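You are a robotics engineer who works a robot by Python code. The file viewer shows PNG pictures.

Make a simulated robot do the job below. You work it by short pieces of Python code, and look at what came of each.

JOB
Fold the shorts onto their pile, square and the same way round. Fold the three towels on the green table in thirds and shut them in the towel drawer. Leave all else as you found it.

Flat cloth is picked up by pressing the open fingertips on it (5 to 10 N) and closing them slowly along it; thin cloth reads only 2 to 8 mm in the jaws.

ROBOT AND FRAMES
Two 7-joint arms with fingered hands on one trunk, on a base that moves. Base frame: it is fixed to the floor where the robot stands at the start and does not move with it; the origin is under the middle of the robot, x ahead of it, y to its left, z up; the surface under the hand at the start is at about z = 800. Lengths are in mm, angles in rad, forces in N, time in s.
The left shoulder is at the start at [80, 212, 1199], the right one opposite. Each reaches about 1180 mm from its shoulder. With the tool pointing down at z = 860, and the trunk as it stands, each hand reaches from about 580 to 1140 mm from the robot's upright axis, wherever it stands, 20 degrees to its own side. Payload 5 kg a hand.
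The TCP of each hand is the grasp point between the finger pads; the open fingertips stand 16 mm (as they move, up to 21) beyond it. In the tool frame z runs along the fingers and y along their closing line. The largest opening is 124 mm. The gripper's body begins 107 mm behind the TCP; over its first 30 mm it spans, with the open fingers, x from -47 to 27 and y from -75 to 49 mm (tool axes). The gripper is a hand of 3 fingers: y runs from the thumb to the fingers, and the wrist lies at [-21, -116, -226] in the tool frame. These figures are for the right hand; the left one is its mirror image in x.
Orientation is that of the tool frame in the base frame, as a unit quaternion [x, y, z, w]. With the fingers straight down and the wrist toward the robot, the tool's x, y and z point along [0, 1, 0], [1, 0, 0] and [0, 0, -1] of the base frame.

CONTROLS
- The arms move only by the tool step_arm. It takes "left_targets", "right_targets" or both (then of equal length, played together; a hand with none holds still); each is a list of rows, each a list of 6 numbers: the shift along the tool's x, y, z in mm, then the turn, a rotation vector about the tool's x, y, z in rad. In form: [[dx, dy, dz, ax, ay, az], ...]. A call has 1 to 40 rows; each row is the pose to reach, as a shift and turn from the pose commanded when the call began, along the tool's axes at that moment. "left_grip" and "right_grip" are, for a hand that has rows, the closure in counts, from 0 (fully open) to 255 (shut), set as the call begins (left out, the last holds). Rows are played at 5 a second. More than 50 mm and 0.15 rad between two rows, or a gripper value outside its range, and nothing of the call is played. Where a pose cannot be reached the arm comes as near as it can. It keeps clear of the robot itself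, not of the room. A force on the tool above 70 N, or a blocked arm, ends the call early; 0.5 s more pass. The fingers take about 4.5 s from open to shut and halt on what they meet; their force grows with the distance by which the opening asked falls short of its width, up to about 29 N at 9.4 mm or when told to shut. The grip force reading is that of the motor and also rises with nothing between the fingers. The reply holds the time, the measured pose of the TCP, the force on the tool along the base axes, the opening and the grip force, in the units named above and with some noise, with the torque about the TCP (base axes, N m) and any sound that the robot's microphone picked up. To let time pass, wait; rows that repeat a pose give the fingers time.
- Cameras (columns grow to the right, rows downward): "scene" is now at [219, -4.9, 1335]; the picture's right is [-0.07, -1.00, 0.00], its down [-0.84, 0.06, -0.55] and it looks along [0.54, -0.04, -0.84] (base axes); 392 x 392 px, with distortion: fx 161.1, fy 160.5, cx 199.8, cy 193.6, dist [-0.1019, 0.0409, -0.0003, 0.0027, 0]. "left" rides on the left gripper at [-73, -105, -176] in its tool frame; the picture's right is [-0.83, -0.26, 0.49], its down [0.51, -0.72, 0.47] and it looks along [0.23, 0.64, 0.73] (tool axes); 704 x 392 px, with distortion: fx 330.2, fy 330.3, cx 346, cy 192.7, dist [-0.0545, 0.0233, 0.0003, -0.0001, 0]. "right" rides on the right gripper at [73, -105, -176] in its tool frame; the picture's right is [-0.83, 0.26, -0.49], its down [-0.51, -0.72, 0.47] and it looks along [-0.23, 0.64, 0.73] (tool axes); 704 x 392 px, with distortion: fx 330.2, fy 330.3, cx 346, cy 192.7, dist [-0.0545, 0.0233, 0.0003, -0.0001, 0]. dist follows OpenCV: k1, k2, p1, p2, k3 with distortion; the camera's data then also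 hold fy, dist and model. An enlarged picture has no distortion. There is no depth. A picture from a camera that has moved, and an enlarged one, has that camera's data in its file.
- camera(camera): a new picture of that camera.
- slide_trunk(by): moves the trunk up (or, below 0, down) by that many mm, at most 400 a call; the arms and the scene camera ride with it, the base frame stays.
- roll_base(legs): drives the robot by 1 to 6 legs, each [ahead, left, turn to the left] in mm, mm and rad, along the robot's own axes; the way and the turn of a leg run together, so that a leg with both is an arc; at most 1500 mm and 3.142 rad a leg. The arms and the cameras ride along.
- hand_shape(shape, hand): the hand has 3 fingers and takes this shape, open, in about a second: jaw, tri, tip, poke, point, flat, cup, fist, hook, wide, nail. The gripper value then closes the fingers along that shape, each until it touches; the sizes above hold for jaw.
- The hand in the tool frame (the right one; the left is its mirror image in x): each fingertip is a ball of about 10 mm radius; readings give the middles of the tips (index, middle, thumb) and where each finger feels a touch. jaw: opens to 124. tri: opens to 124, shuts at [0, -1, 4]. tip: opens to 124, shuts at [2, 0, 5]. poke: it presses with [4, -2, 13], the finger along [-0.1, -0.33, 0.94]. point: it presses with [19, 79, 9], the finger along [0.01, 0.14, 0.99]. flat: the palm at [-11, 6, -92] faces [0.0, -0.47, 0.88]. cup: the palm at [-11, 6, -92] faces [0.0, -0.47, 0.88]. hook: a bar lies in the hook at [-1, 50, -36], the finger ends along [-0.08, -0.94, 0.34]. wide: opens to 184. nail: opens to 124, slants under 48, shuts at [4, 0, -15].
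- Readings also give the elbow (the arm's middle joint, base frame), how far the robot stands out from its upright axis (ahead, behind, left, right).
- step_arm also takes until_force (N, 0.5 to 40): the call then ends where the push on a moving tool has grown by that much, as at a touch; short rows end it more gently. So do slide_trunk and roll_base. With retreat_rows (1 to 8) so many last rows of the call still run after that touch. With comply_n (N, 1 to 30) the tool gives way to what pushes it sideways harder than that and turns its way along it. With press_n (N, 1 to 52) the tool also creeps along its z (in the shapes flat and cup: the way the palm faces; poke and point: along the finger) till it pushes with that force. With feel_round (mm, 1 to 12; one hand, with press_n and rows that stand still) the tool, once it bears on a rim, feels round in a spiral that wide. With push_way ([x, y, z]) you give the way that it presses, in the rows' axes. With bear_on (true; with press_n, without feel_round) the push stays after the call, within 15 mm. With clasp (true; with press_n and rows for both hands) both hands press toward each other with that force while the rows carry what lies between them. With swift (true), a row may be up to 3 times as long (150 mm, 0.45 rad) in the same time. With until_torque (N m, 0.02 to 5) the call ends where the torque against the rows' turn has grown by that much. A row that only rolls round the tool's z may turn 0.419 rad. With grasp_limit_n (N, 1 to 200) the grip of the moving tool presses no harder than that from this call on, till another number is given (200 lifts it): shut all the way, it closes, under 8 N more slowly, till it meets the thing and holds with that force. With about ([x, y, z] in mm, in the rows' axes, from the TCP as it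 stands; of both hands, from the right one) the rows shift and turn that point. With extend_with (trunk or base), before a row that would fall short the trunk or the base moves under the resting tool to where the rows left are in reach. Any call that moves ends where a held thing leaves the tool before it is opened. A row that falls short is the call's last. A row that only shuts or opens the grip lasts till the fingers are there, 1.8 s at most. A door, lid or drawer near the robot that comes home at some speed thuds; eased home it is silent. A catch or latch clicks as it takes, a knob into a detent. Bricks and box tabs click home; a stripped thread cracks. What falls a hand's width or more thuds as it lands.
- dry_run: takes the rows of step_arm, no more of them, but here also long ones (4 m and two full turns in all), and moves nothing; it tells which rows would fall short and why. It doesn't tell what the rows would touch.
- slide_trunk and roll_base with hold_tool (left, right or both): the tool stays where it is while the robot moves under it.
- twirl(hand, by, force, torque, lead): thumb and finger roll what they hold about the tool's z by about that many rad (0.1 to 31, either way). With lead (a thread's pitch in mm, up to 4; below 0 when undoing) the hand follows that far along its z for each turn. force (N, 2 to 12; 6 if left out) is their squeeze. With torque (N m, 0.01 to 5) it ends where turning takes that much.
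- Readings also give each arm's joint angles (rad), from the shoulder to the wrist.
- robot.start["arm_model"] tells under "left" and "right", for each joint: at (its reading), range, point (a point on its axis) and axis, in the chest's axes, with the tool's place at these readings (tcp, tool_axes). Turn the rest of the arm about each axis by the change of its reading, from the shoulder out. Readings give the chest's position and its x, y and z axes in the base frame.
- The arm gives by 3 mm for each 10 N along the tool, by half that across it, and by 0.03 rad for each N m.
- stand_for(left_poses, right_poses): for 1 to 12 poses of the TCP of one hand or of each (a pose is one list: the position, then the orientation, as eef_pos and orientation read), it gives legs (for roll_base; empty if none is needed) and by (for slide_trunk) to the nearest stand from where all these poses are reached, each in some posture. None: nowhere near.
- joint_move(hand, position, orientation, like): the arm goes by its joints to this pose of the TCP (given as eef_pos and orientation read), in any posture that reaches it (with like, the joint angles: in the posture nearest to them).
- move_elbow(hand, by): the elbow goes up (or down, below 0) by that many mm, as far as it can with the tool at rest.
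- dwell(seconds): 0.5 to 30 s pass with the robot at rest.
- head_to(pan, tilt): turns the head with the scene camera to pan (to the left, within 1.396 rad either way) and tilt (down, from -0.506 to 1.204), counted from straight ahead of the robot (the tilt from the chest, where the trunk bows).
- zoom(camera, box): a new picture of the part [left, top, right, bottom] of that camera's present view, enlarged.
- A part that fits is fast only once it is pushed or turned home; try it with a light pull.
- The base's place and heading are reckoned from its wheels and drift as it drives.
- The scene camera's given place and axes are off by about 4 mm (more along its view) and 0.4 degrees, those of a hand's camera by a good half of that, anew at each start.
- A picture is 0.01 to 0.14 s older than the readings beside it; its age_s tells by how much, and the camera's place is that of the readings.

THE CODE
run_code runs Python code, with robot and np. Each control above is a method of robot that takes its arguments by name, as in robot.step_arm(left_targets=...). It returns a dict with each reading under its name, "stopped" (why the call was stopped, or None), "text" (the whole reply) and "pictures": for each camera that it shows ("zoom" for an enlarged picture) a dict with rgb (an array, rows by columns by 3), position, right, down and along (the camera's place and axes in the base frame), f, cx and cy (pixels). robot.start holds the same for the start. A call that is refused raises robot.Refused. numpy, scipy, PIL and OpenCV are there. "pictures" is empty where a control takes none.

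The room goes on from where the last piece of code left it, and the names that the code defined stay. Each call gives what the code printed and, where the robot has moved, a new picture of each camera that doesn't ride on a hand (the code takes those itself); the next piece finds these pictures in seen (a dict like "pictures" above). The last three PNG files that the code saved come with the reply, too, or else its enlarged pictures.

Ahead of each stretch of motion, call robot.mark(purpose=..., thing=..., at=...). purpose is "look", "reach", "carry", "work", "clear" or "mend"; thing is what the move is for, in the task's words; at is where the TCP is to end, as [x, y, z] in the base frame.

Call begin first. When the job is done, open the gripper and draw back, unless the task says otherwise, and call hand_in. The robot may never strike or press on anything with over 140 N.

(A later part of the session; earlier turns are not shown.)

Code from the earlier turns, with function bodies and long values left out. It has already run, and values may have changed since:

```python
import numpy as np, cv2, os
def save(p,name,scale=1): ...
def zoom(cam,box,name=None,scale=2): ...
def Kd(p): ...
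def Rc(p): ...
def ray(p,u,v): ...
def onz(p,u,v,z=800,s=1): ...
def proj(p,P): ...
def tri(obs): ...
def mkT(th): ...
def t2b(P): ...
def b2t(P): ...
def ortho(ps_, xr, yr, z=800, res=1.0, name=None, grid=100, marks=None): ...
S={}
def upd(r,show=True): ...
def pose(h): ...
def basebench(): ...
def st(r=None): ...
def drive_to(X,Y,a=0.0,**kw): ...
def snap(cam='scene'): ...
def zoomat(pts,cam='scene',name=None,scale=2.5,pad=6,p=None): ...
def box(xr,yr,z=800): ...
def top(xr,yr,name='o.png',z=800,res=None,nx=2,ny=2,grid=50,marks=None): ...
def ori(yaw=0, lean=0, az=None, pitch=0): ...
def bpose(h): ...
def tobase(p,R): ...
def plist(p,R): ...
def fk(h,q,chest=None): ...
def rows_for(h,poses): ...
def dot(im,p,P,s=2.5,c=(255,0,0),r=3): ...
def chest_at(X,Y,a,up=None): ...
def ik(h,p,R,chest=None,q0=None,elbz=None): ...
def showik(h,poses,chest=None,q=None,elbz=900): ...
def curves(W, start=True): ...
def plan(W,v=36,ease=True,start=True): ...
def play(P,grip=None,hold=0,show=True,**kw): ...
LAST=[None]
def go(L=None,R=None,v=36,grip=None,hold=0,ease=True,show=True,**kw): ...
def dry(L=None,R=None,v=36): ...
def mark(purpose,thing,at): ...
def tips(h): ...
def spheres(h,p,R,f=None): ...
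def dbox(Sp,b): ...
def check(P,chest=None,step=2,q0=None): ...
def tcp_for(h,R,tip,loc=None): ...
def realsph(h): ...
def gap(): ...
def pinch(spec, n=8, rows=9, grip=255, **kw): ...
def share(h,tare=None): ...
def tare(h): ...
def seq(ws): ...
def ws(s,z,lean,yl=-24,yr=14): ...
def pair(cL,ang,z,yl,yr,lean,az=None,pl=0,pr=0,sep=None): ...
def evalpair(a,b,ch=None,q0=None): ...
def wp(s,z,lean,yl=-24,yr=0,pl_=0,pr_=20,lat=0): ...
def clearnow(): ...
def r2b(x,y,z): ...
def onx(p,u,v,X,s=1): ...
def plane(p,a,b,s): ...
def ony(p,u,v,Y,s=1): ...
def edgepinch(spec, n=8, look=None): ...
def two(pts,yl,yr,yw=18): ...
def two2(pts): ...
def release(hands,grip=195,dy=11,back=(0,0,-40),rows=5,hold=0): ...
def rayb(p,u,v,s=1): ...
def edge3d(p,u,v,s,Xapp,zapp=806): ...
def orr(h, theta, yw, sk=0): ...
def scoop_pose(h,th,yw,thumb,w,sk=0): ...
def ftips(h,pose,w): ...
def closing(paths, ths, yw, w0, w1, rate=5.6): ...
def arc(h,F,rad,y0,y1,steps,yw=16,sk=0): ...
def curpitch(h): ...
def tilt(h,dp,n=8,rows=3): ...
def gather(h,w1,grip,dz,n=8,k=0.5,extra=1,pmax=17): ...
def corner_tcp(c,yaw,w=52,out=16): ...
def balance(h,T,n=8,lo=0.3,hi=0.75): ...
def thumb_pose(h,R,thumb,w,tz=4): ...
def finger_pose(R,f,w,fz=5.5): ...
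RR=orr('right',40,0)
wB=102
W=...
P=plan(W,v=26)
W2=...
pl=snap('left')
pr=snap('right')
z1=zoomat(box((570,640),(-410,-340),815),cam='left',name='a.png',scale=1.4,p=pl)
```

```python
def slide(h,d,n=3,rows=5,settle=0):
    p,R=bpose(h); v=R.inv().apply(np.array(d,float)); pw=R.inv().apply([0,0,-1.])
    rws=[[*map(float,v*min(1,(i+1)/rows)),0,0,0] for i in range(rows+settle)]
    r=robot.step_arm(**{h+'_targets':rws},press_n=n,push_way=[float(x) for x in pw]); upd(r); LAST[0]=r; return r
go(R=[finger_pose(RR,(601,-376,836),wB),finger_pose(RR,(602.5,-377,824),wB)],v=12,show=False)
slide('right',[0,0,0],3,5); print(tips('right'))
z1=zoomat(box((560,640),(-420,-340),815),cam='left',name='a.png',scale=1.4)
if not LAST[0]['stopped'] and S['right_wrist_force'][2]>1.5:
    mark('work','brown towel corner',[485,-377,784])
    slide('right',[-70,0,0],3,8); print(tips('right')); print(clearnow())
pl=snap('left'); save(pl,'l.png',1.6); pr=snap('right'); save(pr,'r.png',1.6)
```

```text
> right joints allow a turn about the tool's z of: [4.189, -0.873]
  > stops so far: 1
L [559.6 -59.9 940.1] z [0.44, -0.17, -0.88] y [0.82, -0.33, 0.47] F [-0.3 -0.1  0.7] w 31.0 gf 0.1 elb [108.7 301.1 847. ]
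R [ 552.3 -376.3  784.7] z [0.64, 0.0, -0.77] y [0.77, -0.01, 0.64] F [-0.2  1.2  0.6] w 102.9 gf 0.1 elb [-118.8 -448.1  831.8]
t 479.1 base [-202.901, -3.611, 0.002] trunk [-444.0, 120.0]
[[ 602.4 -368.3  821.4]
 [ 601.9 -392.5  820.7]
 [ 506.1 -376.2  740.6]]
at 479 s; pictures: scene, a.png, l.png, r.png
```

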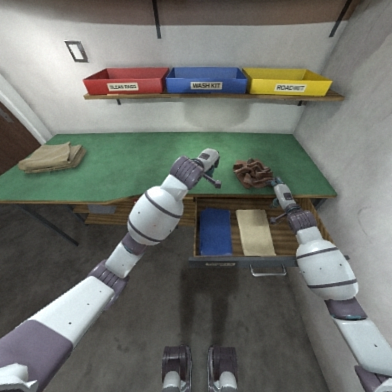

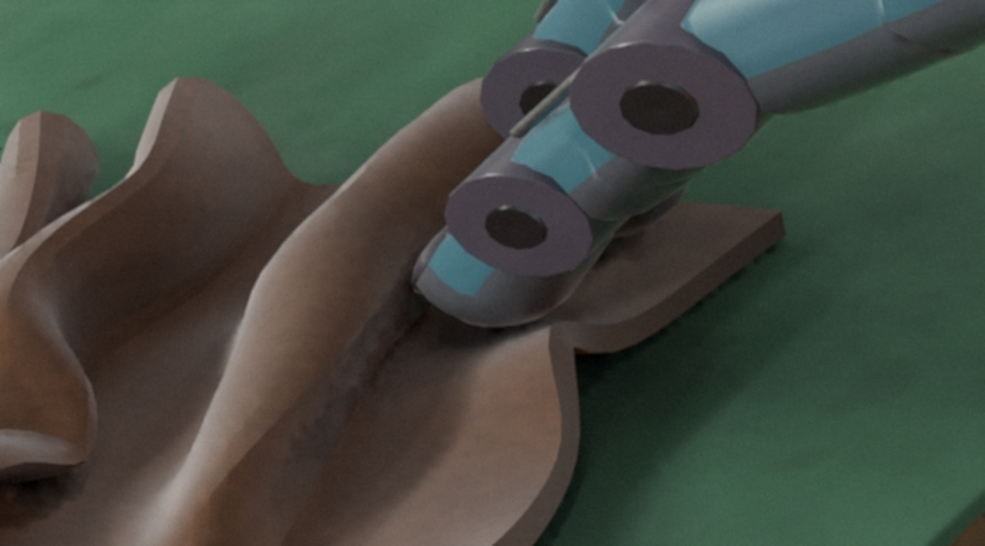

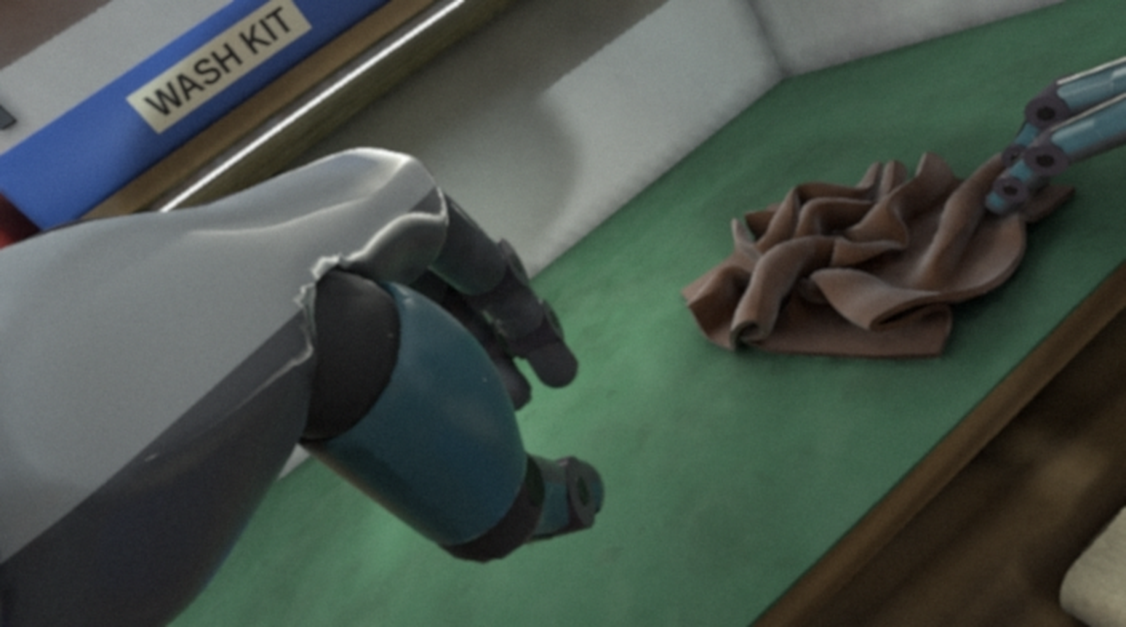

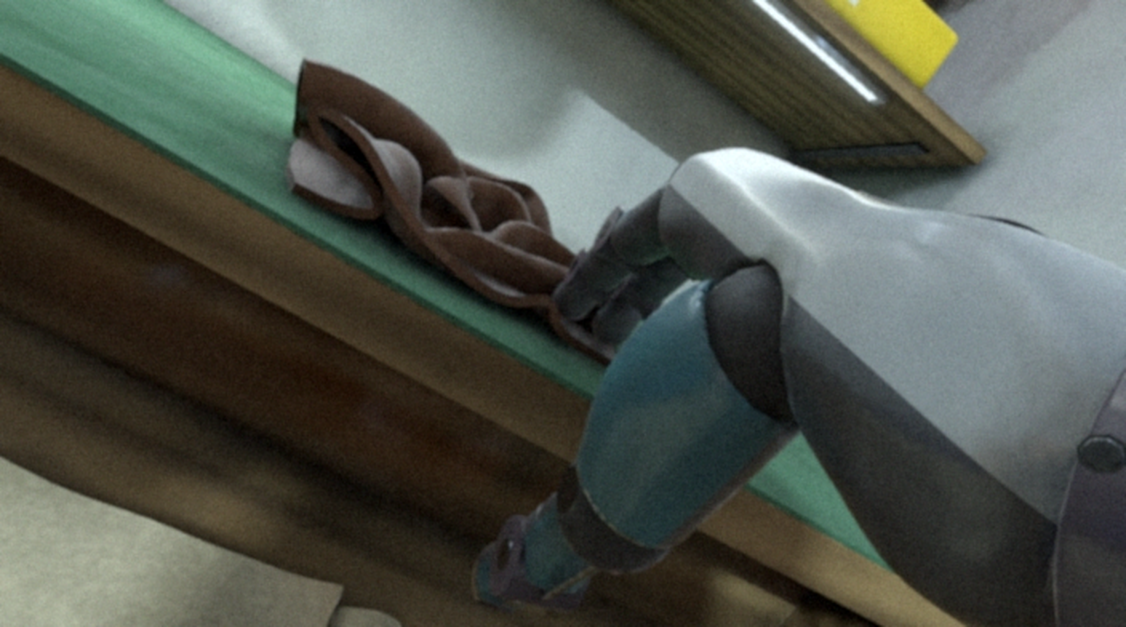

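```python
print(clearnow())
slide('right',[0,0,-1],3.5,1,3); print(tips('right'))
if not LAST[0]['stopped'] and S['right_wrist_force'][2]>1.8:
    mark('work','brown towel corner',[485,-377,784])
    slide('right',[-69,0,0],3.5,8); print(tips('right')); print(clearnow())
pl=snap('left'); save(pl,'l.png',1.6); pr=snap('right'); save(pr,'r.png',1.6)
T=top((470,700),(-460,-180),'b.png',z=806,nx=1,ny=2,grid=25,marks=tips('right'))
```

```text
{'l-table': (125, 11), 'r-table': (3, 11), 'r-drawerfront': (12, 18), 'r-handle': (65, 18), 'r-drawerR': (113, 18), 'r-drawerfloor': (70, 11), 'r-drawerfront2': (37, 18)}
  > right joints allow a turn about the tool's z of: [4.189, -0.873]
  > stops so far: 1
L [559.5 -59.9 940. ] z [0.44, -0.17, -0.88] y [0.82, -0.33, 0.47] F [-0.4  0.1  0.7] w 31.0 gf 0.1 elb [108.7 301.1 847. ]
R [ 552.2 -376.3  780.7] z [0.65, 0.0, -0.76] y [0.76, -0.0, 0.65] F [-0.4  1.   1.5] w 102.9 gf 0.1 elb [-119.2 -446.7  831. ]
t 480.1 base [-202.901, -3.611, 0.0] trunk [-444.0, 120.0]
[[ 603.1 -368.3  816.7]
 [ 601.7 -392.5  816.9]
 [ 506.1 -376.4  736.4]]
at 480 s; pictures: scene, l.png, r.png, b.png
```

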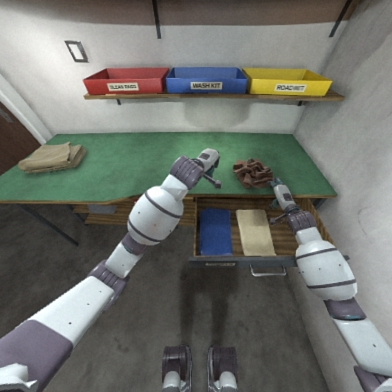

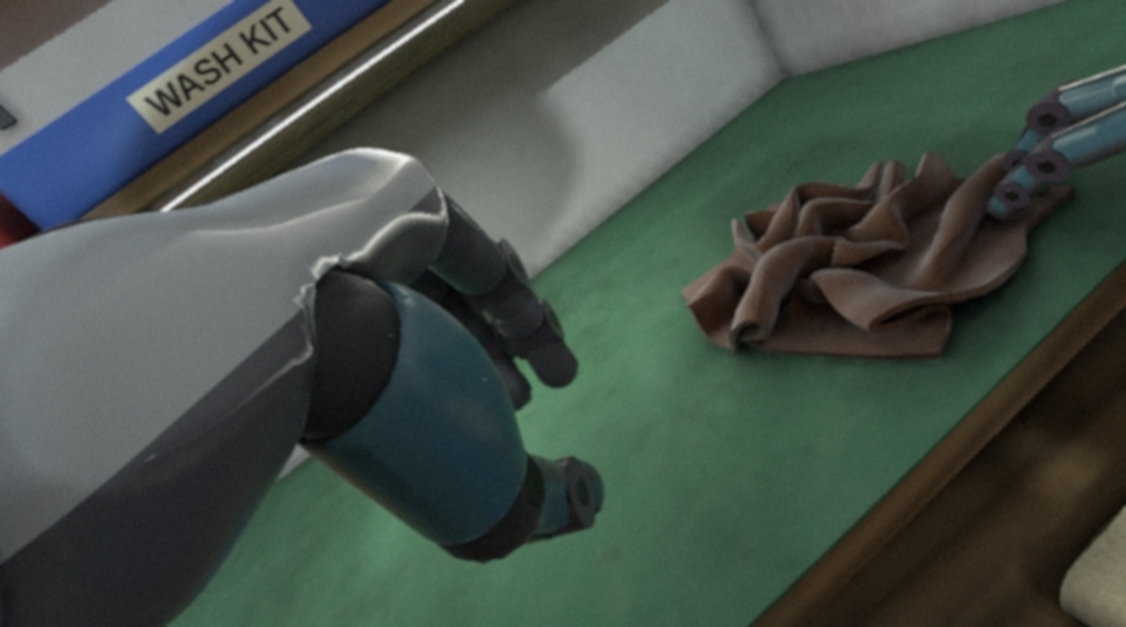

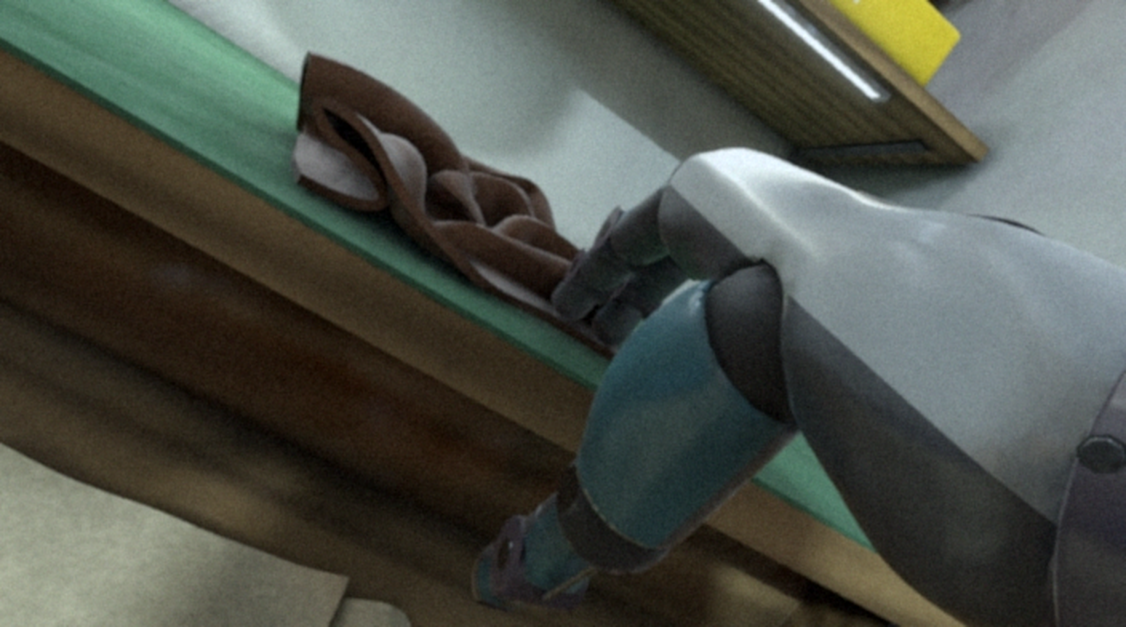

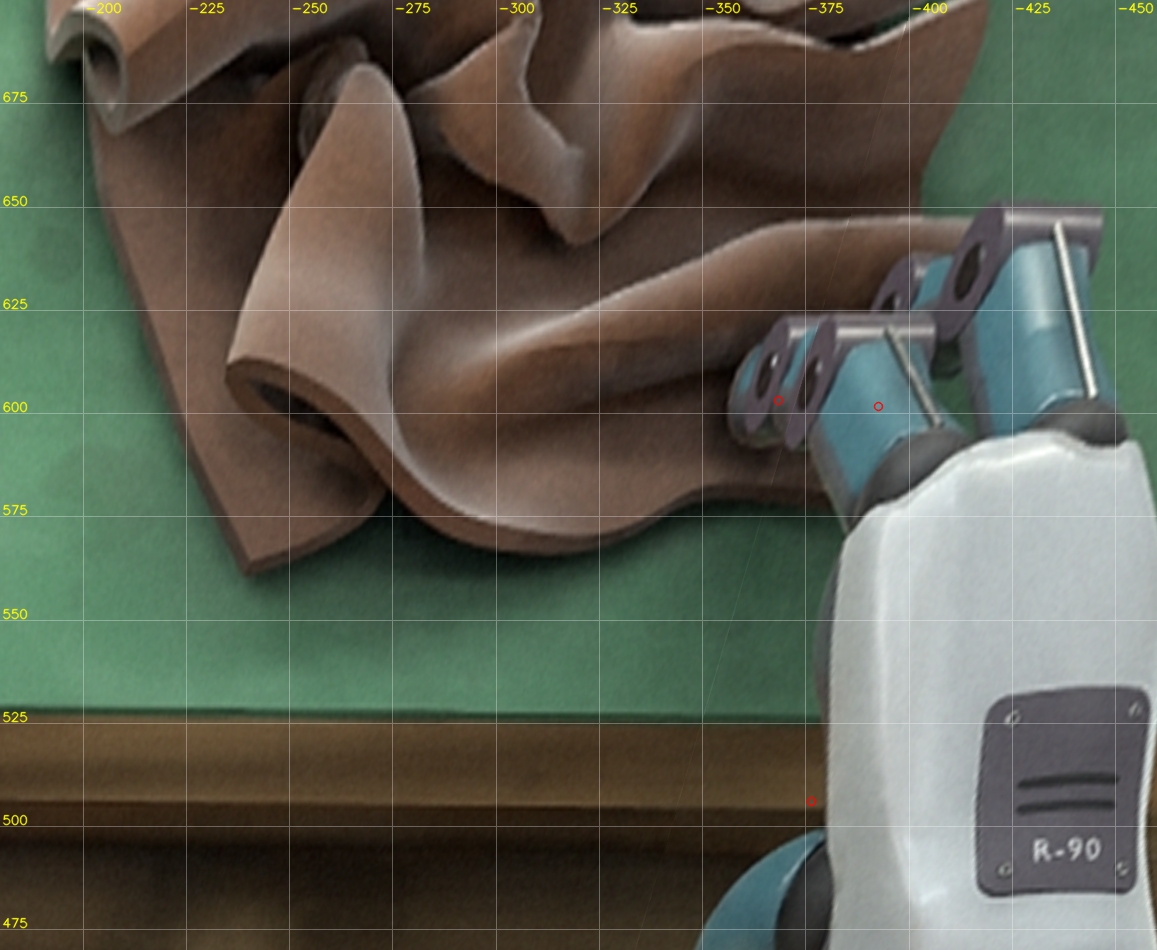

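```python
mark('work','brown towel corner',[483,-377,781])
slide('right',[-69,0,0],3.5,8); print(tips('right')); print(clearnow())
pl=snap('left'); save(pl,'l.png',1.6); pr=snap('right'); save(pr,'r.png',1.6)
T=top((470,700),(-460,-180),'b.png',z=806,nx=1,ny=2,grid=25,marks=tips('right'))
```

```text
> right joints allow a turn about the tool's z of: [3.491, -0.873]
  > stops so far: 1
L [559.3 -59.9 940.1] z [0.44, -0.17, -0.88] y [0.82, -0.33, 0.47] F [-0.3 -0.5  0.4] w 31.0 gf 0.0 elb [108.7 301.1 847. ]
R [ 482.6 -376.6  776.1] z [0.65, 0.0, -0.76] y [0.76, -0.0, 0.65] F [-0.3  1.3  0.7] w 104.2 gf 0.1 elb [-189.  -445.6  834. ]
t 482.1 base [-202.901, -3.611, 0.0] trunk [-444.0, 120.0]
[[ 533.5 -368.5  812.1]
 [ 533.4 -392.5  812.3]
 [ 436.5 -376.7  731.8]]
{'l-table': (125, 11), 'r-table': (24, 3), 'r-drawerfront': (37, 14), 'r-handle': (82, 18), 'r-drawerfloor': (62, 11), 'r-drawerfront2': (51, 14)}
at 482 s; pictures: scene, l.png, r.png, b.png
```

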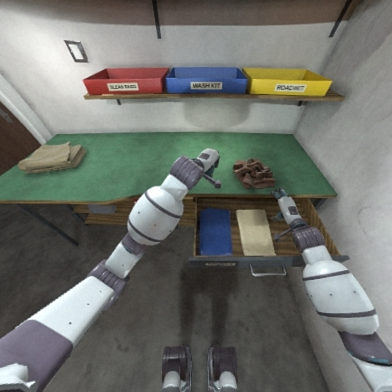

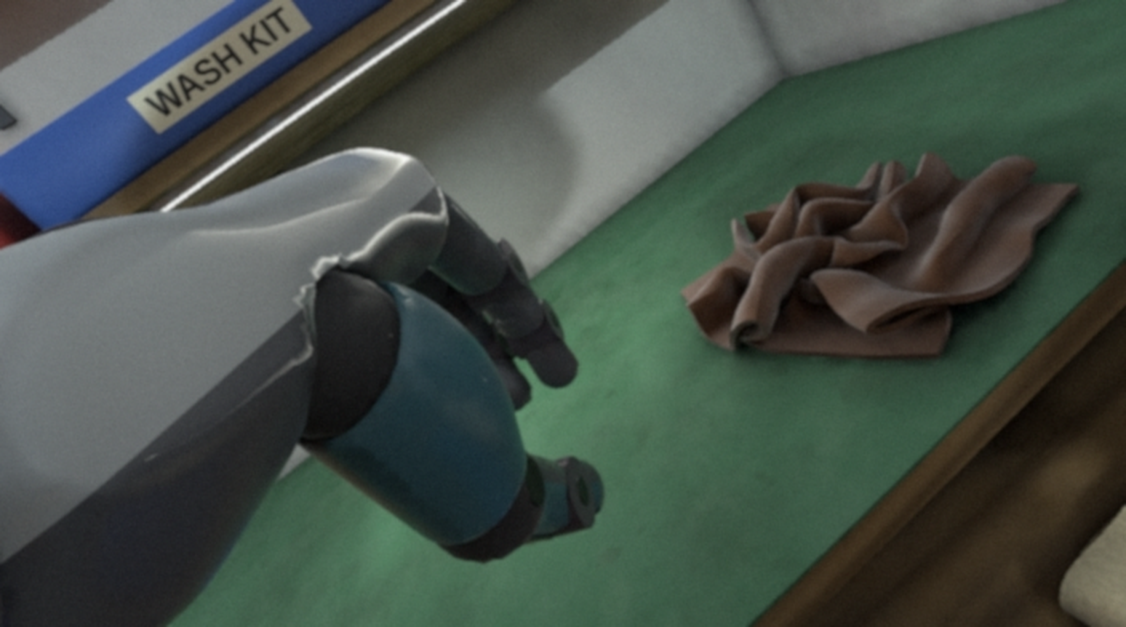

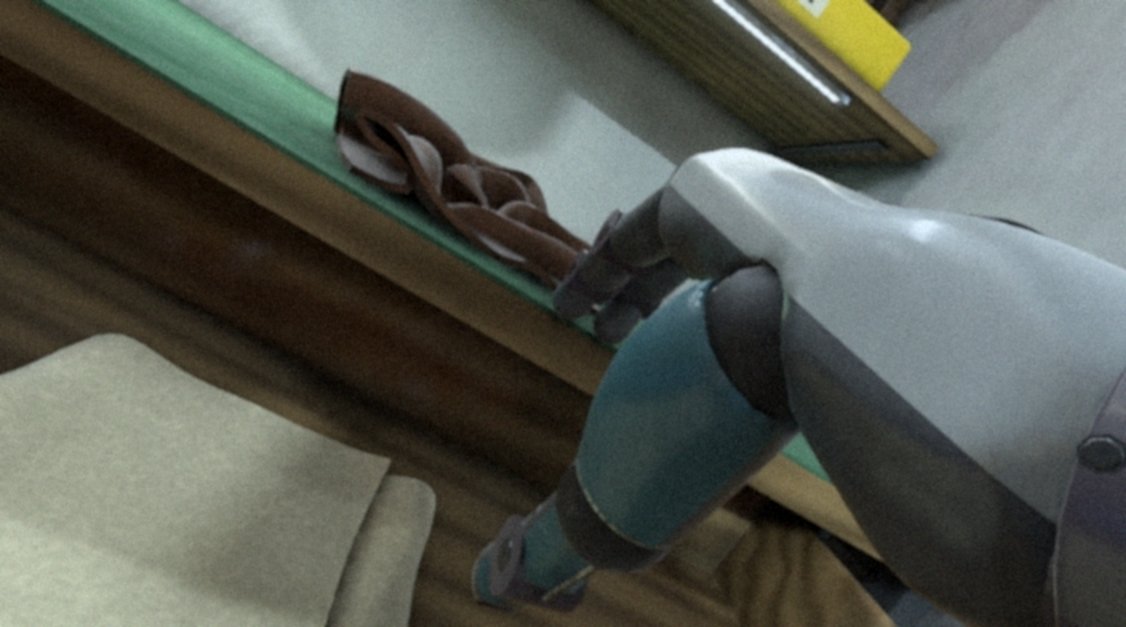

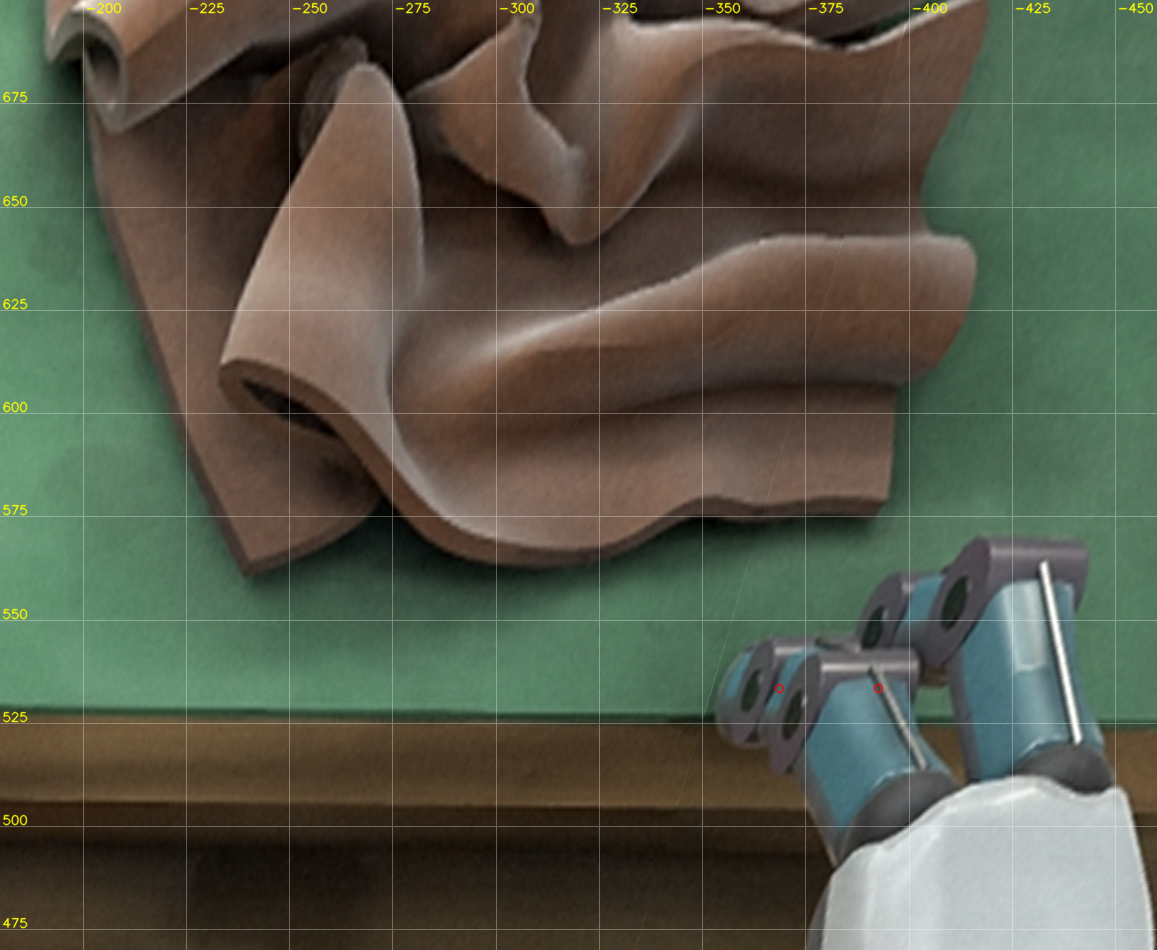

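```python
mark('mend','brown towel corner',[483,-377,777])
go(R=[finger_pose(RR,(540,-375,826),wB),finger_pose(RR,(580,-375,829),wB),finger_pose(RR,(598,-375,825),wB),finger_pose(RR,(600,-375,815),wB)],v=20,show=False)
F0=b2t(S['right_wrist_force']); print(F0,tips('right'))
slide('right',[0,0,-1.5],6,1,4); print(tips('right')); print(clearnow())
z1=zoomat(box((560,640),(-420,-340),815),cam='left',name='a.png',scale=1.4)
if not LAST[0]['stopped'] and S['right_wrist_force'][2]>4:
    slide('right',[-30,0,0],6,6); print(tips('right'))
    z1=zoomat(box((540,640),(-420,-330),815),cam='left',name='b.png',scale=1.4)
```

```text
[0.5 0.6 1.7] [[ 601.4 -366.4  816.1]
 [ 601.3 -390.4  816.4]
 [ 504.2 -375.2  736. ]]
  > right joints allow a turn about the tool's z of: [4.189, -0.873]
  > stops so far: 1
L [559.3 -59.7 939.9] z [0.44, -0.17, -0.88] y [0.82, -0.33, 0.47] F [-0.1 -0.3  0.7] w 31.0 gf 0.1 elb [108.7 301.1 847. ]
R [ 550.4 -374.8  778.5] z [0.65, -0.01, -0.76] y [0.76, 0.0, 0.65] F [1.2 0.4 6.3] w 102.9 gf 0.0 elb [-122.5 -441.9  828. ]
t 485.3 base [-202.901, -3.611, 0.002] trunk [-444.0, 120.0]
[[ 599.8 -367.1  815. ]
 [ 601.  -390.5  815. ]
 [ 504.4 -375.3  734.1]]
{'l-table': (124, 11), 'r-table': (5, 2), 'r-drawerfront': (8, 18), 'r-handle': (57, 18), 'r-drawerR': (116, 18), 'r-drawerfloor': (64, 11), 'r-drawerfront2': (34, 18)}
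  > right joints allow a turn about the tool's z of: [4.363, -0.873]
  > stops so far: 1
L [559.4 -59.7 939.9] z [0.44, -0.17, -0.88] y [0.82, -0.33, 0.47] F [-0.2  0.1  0.4] w 31.0 gf 0.1 elb [108.7 301.1 847. ]
R [ 521.8 -375.2  778.6] z [0.65, -0.01, -0.76] y [0.76, 0.0, 0.65] F [5.2 1.1 7.4] w 103.8 gf 0.1 elb [-150.5 -443.6  830. ]
t 487.0 base [-202.901, -3.611, 0.002] trunk [-444.0, 120.0]
[[ 571.8 -366.5  815. ]
 [ 571.1 -390.6  815. ]
 [ 475.9 -375.7  734.1]]
at 487 s; pictures: scene, a.png, b.png
```

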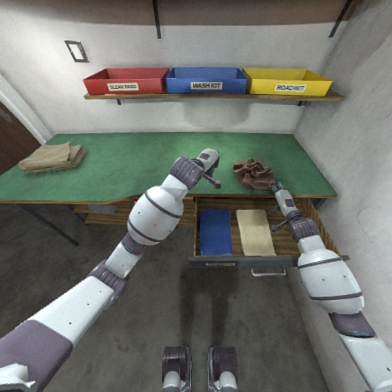

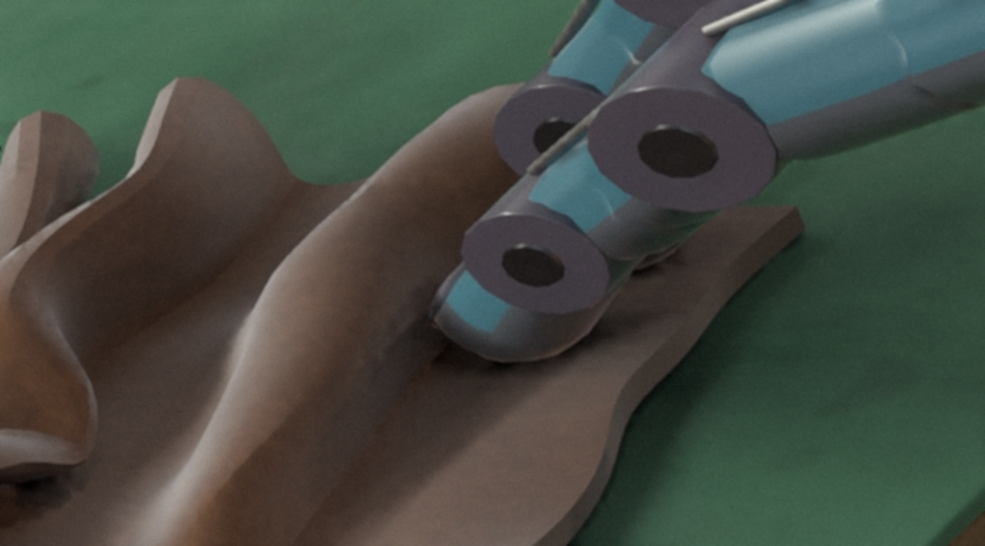

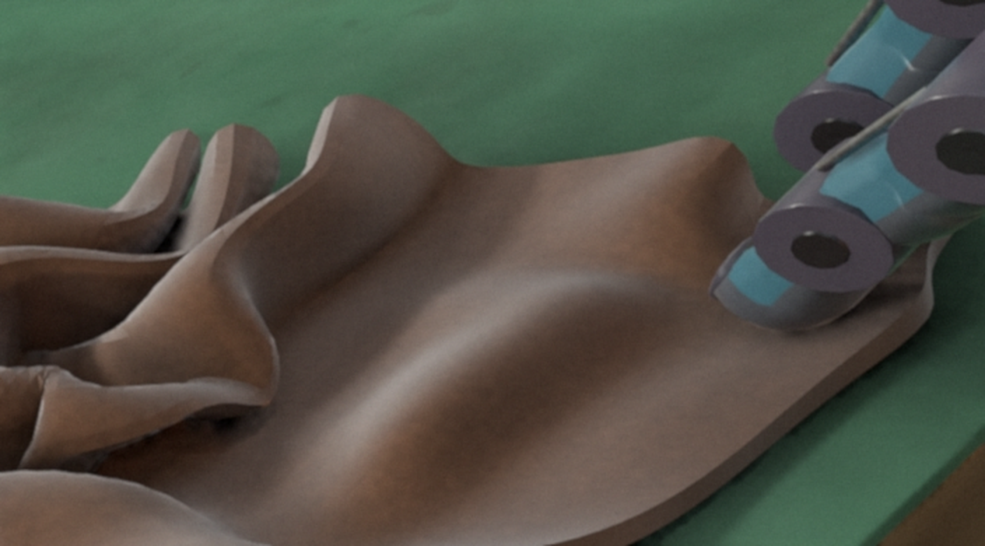

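```python
mark('work','brown towel corner',[483,-375,778])
slide('right',[-38.5,0,0],5,6); print(tips('right'))
pl=snap('left'); save(pl,'l.png',1.6); pr=snap('right'); z1=zoom('right',[200,100,460,300],'a.png',1.5)
T=top((470,700),(-460,-180),'b.png',z=806,nx=1,ny=2,grid=25,marks=tips('right'))
```

```text
> right joints allow a turn about the tool's z of: [3.491, -0.873]
  > stops so far: 1
L [559.1 -59.9 940.2] z [0.44, -0.17, -0.88] y [0.82, -0.33, 0.47] F [-0.  -0.8  0.5] w 31.0 gf 0.1 elb [108.7 301.1 847. ]
R [ 481.8 -376.   779.2] z [0.65, -0.01, -0.76] y [0.76, 0.0, 0.65] F [-0.8  1.7  4.1] w 102.6 gf 0.1 elb [-190.4 -444.1  833.1]
t 488.7 base [-203.033, -3.661, 0.0] trunk [-444.0, 120.0]
[[ 530.1 -369.   812.1]
 [ 530.9 -391.3  814.4]
 [ 435.7 -376.4  734.9]]
at 489 s; pictures: scene, l.png, a.png, b.png
```

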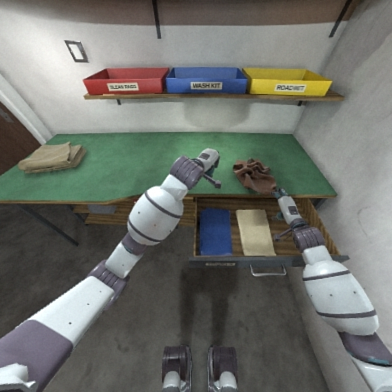

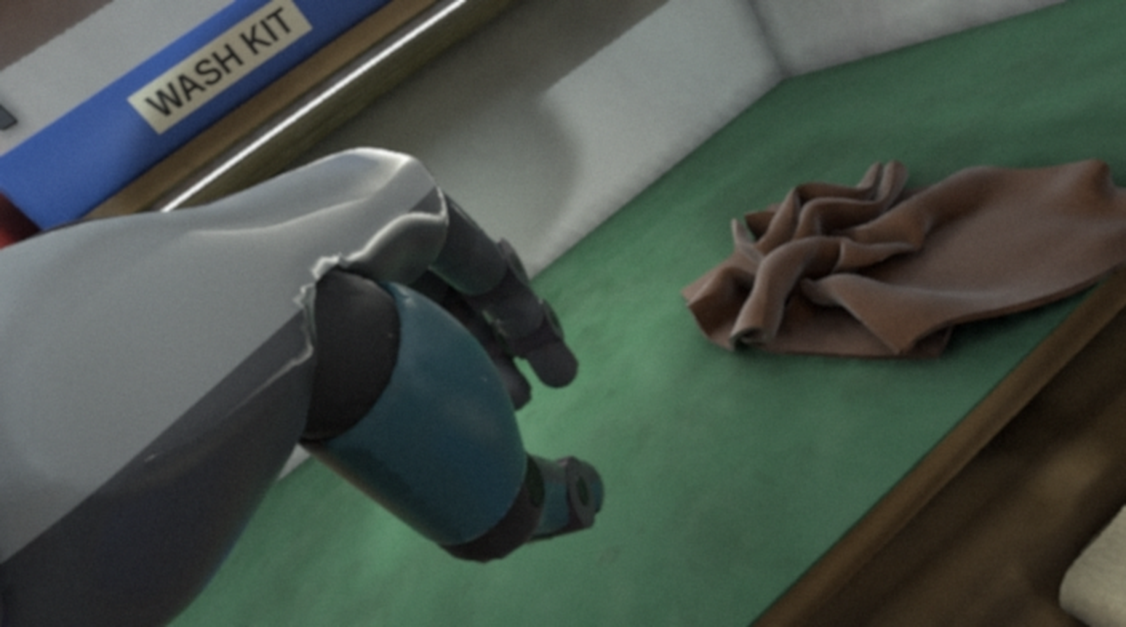

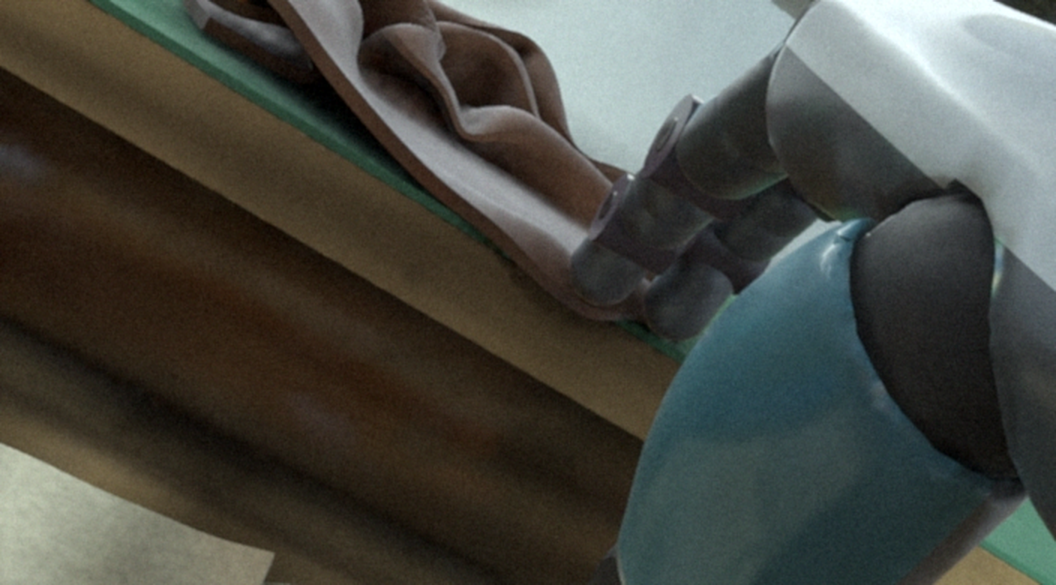

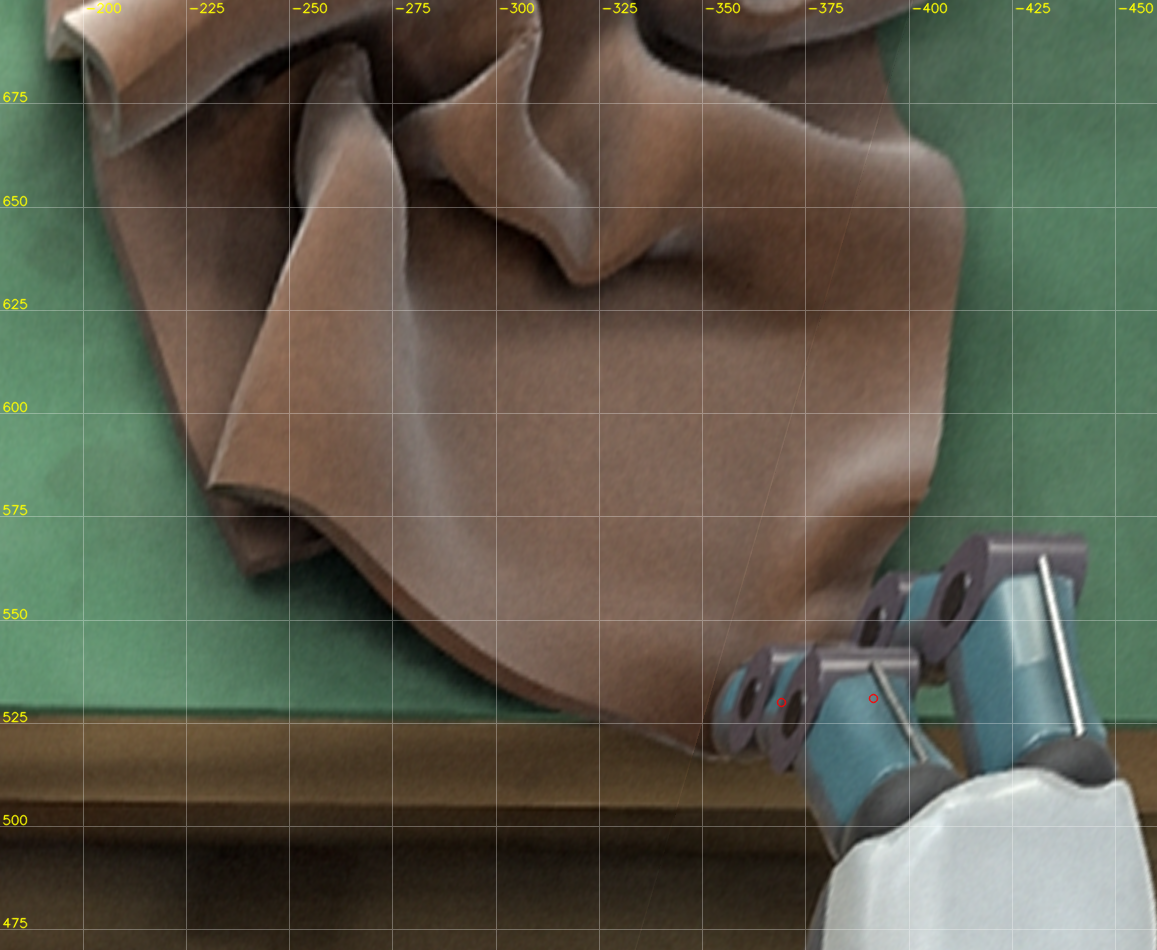

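```python
z1=zoom('right',[320,160,420,230],'a.png',1.6)
z3=zoomat(box((505,580),(-410,-330),808),name='c.png',scale=2.2,pad=2)
z2=zoom('left',[620,70,704,190],'b.png',1.6)
```

```text
at 489 s; pictures: a.png, c.png, b.png
```

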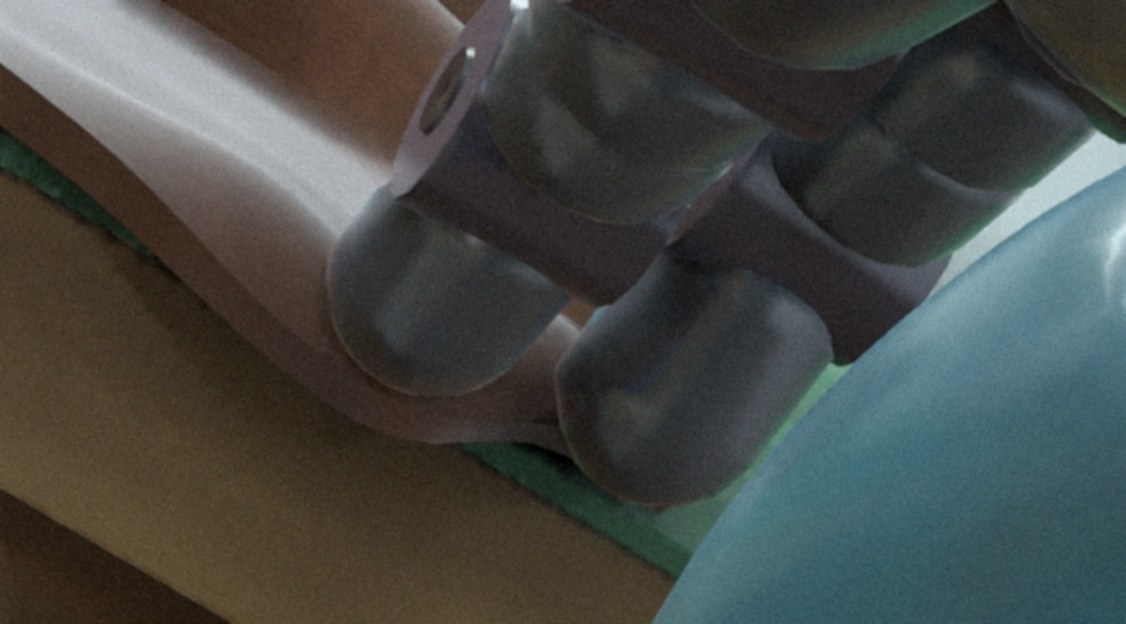

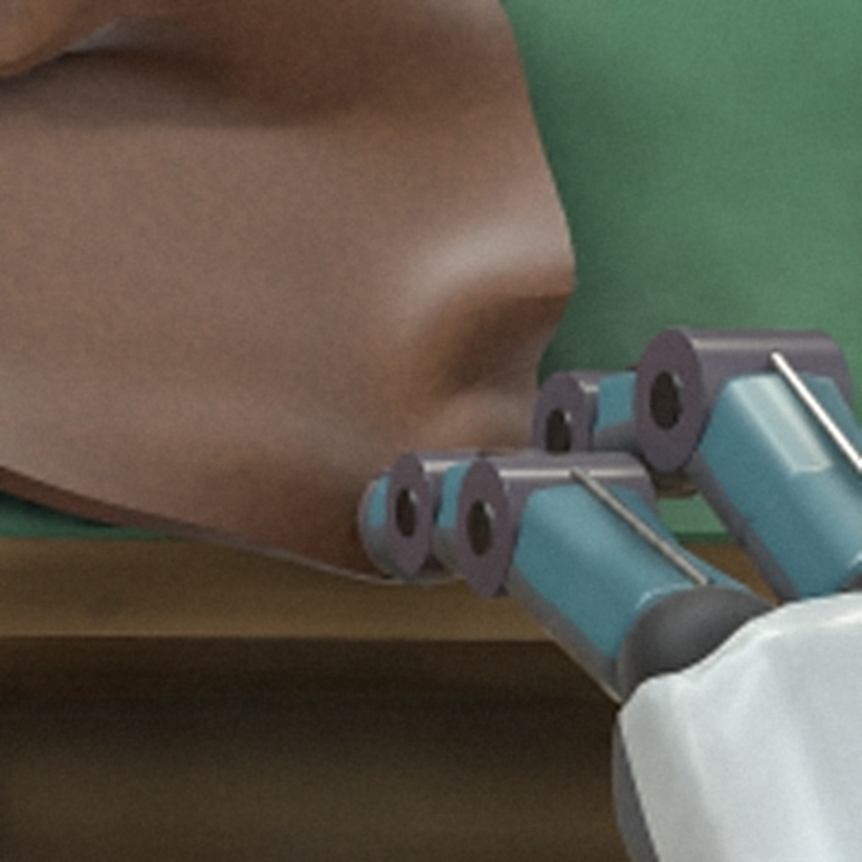

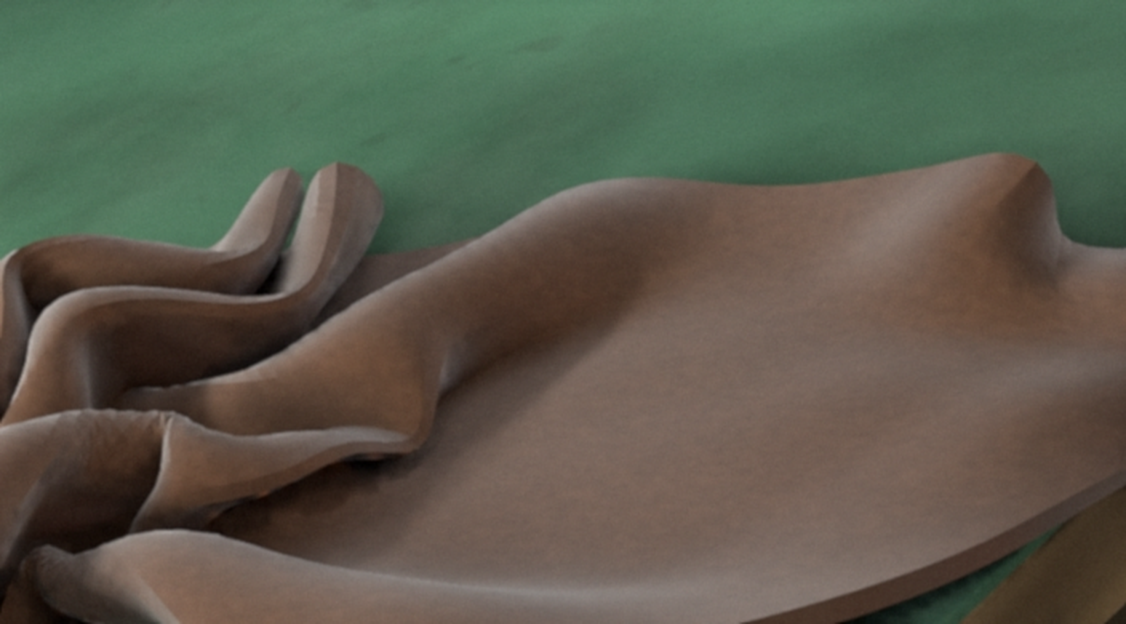

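```python
R46=orr('right',46,0)
p0,_=bpose('right'); Pp=[]
for i in range(1,12):
    w_=max(48,102.6-5.6*i); u=i/11
    f=np.array([np.interp(u,[0,.2,.8,1],[530.5,532,555,557]),np.interp(u,[0,.2,.8,1],[-376,-375,-367,-367]),np.interp(u,[0,.2,.7,1],[813,826,828,818])])
    Pp.append(finger_pose(orr('right',40+6*u,0),f,w_))
check({'right':Pp})
play({'right':Pp},grip=155,show=False)
slide('right',[0,0,-2.5],6,1,4); print(tips('right'))
if not LAST[0]['stopped'] and S['right_wrist_force'][2]>4:
    slide('right',[-22,0,0],6,6); print(tips('right'))
z1=zoom('right',[240,150,460,320],'a.png',1.5)
z3=zoomat(box((490,580),(-420,-320),808),name='c.png',scale=2.2,pad=2)
```

```text
right ik err 0.0 margin 0.53 end elbow [-151.8 -423.9  819.3]
   ('right', 'table') (25, 'row', 10, 'sph', 2)
   ('right', 'drawerfront') (25, 'row', 10, 'sph', 18)
   ('right', 'drawerfront2') (46, 'row', 10, 'sph', 17)
   ('right', 'handle') (55, 'row', 10, 'sph', 18)
  > right joints allow a turn about the tool's z of: [4.363, -1.047]
  > stops so far: 1
L [558.9 -59.7 940.5] z [0.44, -0.17, -0.88] y [0.82, -0.33, 0.47] F [-0.2 -0.   0.5] w 31.0 gf 0.0 elb [108.7 301.1 847. ]
R [ 529.1 -365.9  794.1] z [0.72, 0.0, -0.7] y [0.7, 0.01, 0.72] F [-1.6  1.4  6.7] w 48.7 gf 0.1 elb [-151.7 -424.2  820. ]
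t 492.9 base [-202.901, -3.611, 0.002] trunk [-444.0, 120.0]
[[ 557.4 -357.3  815. ]
 [ 556.1 -381.5  815.1]
 [ 507.2 -366.3  767.2]]
  > right joints allow a turn about the tool's z of: [3.665, -1.047]
  > stops so far: 1
L [559.2 -59.8 940.3] z [0.44, -0.17, -0.88] y [0.82, -0.33, 0.47] F [-0.7 -0.2  0.5] w 31.0 gf 0.1 elb [108.7 301.1 847. ]
R [ 508.3 -365.4  794.4] z [0.72, 0.0, -0.7] y [0.7, 0.01, 0.72] F [3.1 0.2 5.8] w 48.0 gf 0.1 elb [-172.9 -424.4  820.8]
t 494.6 base [-202.943, -3.702, 0.0] trunk [-444.0, 120.0]
[[ 535.2 -357.   814.6]
 [ 534.2 -380.2  814.8]
 [ 486.4 -365.8  767.5]]
at 495 s; pictures: scene, a.png, c.png
```

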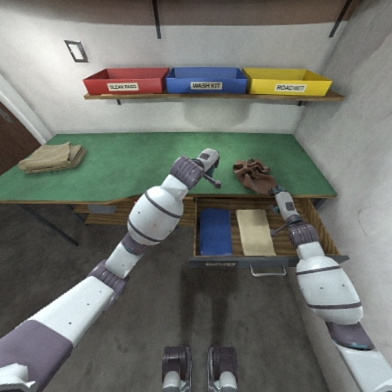

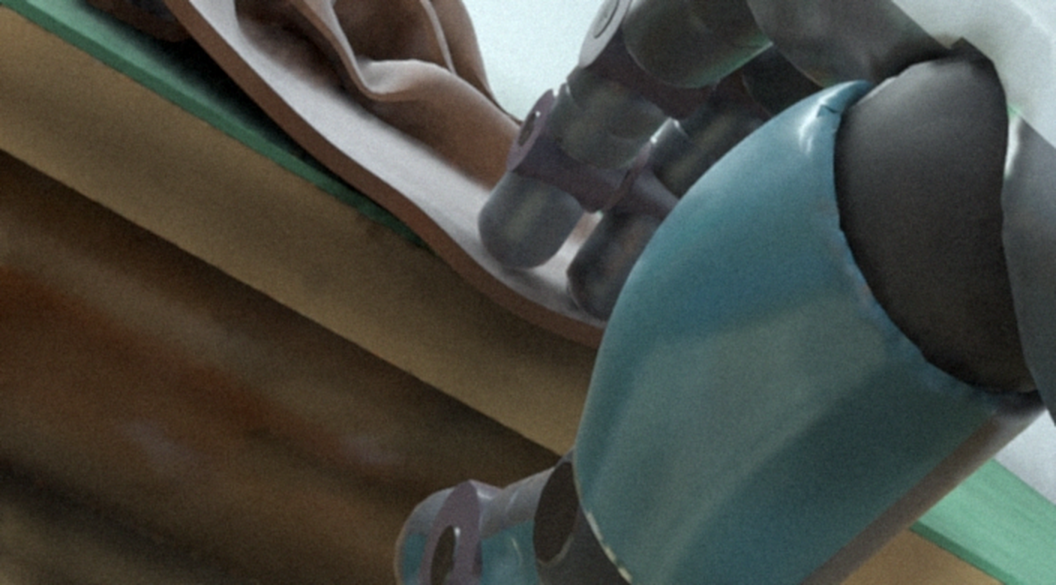

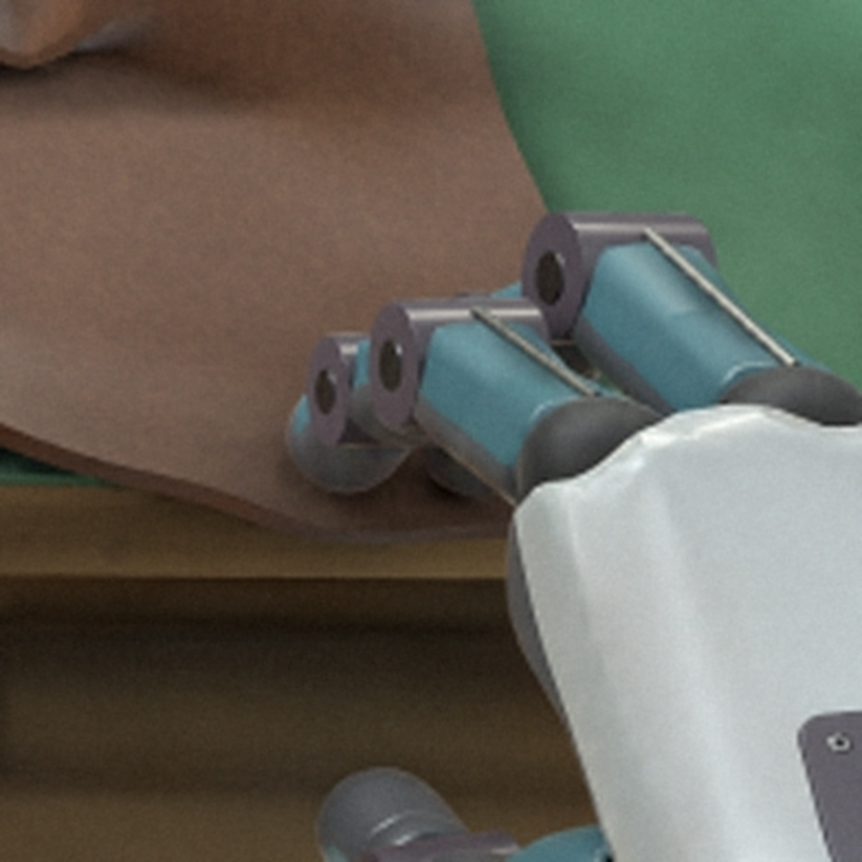

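```python
Pp=[]
for i in range(1,13):
    w_=max(0,48-5.6*i)
    f=np.array([np.interp(w_,[0,15,48],[527,530.5,534.5]),-365.5,np.interp(w_,[0,10,48],[816,814.8,814.8])])
    Pp.append(finger_pose(orr('right',np.interp(w_,[0,48],[49,46]),0),f,w_))
print(ftips('right',Pp[-1],0))
play({'right':Pp},grip=255); print(S['right_fingertips'],tips('right'))
p,R=bpose('right')
mark('work','brown towel',[545,-425,850])
go(R=[(p+[-2,-2,14],R),(np.array([528,-385,842.]),orr('right',44,0,-4))],v=14)
pl=snap('left'); save(pl,'l.png',1.6); z1=zoom('right',[200,130,460,330],'a.png',1.5)
T=top((470,700),(-460,-180),'b.png',z=806,nx=1,ny=2,grid=25)
```

```text
[[ 527. -356.  816.]
 [ 527. -382.  816.]
 [ 513. -366.  802.]]
  > right joints allow a turn about the tool's z of: [3.665, -1.222]
  > stops so far: 1
L [559.7 -59.8 940.1] z [0.44, -0.17, -0.88] y [0.82, -0.33, 0.47] F [-0.4 -0.5 -0.1] w 31.0 gf 0.1 elb [108.7 301.1 847. ]
R [ 515.2 -366.3  808.1] z [0.75, -0.0, -0.66] y [0.66, -0.01, 0.75] F [-0.1  0.5  0.3] w 14.6 gf 0.0 elb [-169.6 -412.7  815. ]
t 497.5 base [-202.901, -3.611, 0.002] trunk [-444.0, 120.0]
[[9.4, 26.5, 5.2], [-15.8, 29.3, 5.2], [0.1, -8.3, 3.6]] [[ 536.6 -357.1  824.6]
 [ 538.3 -382.3  826.5]
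 [ 512.4 -366.1  799.5]]
  > right joints allow a turn about the tool's z of: [3.665, -0.873]
  > stops so far: 1
L [559.6 -59.9 940. ] z [0.44, -0.17, -0.88] y [0.82, -0.33, 0.47] F [ 0.2 -0.2  0.4] w 31.0 gf 0.1 elb [108.7 301.1 847. ]
R [ 528.3 -384.8  842.1] z [0.7, -0.05, -0.72] y [0.72, -0.05, 0.7] F [-0.3  0.9  0.7] w 0.0 gf 29.2 elb [-142.5 -422.9  818.9]
t 499.1 base [-202.901, -3.611, 0.0] trunk [-444.0, 120.0]
at 499 s; pictures: scene, l.png, a.png, b.png
```

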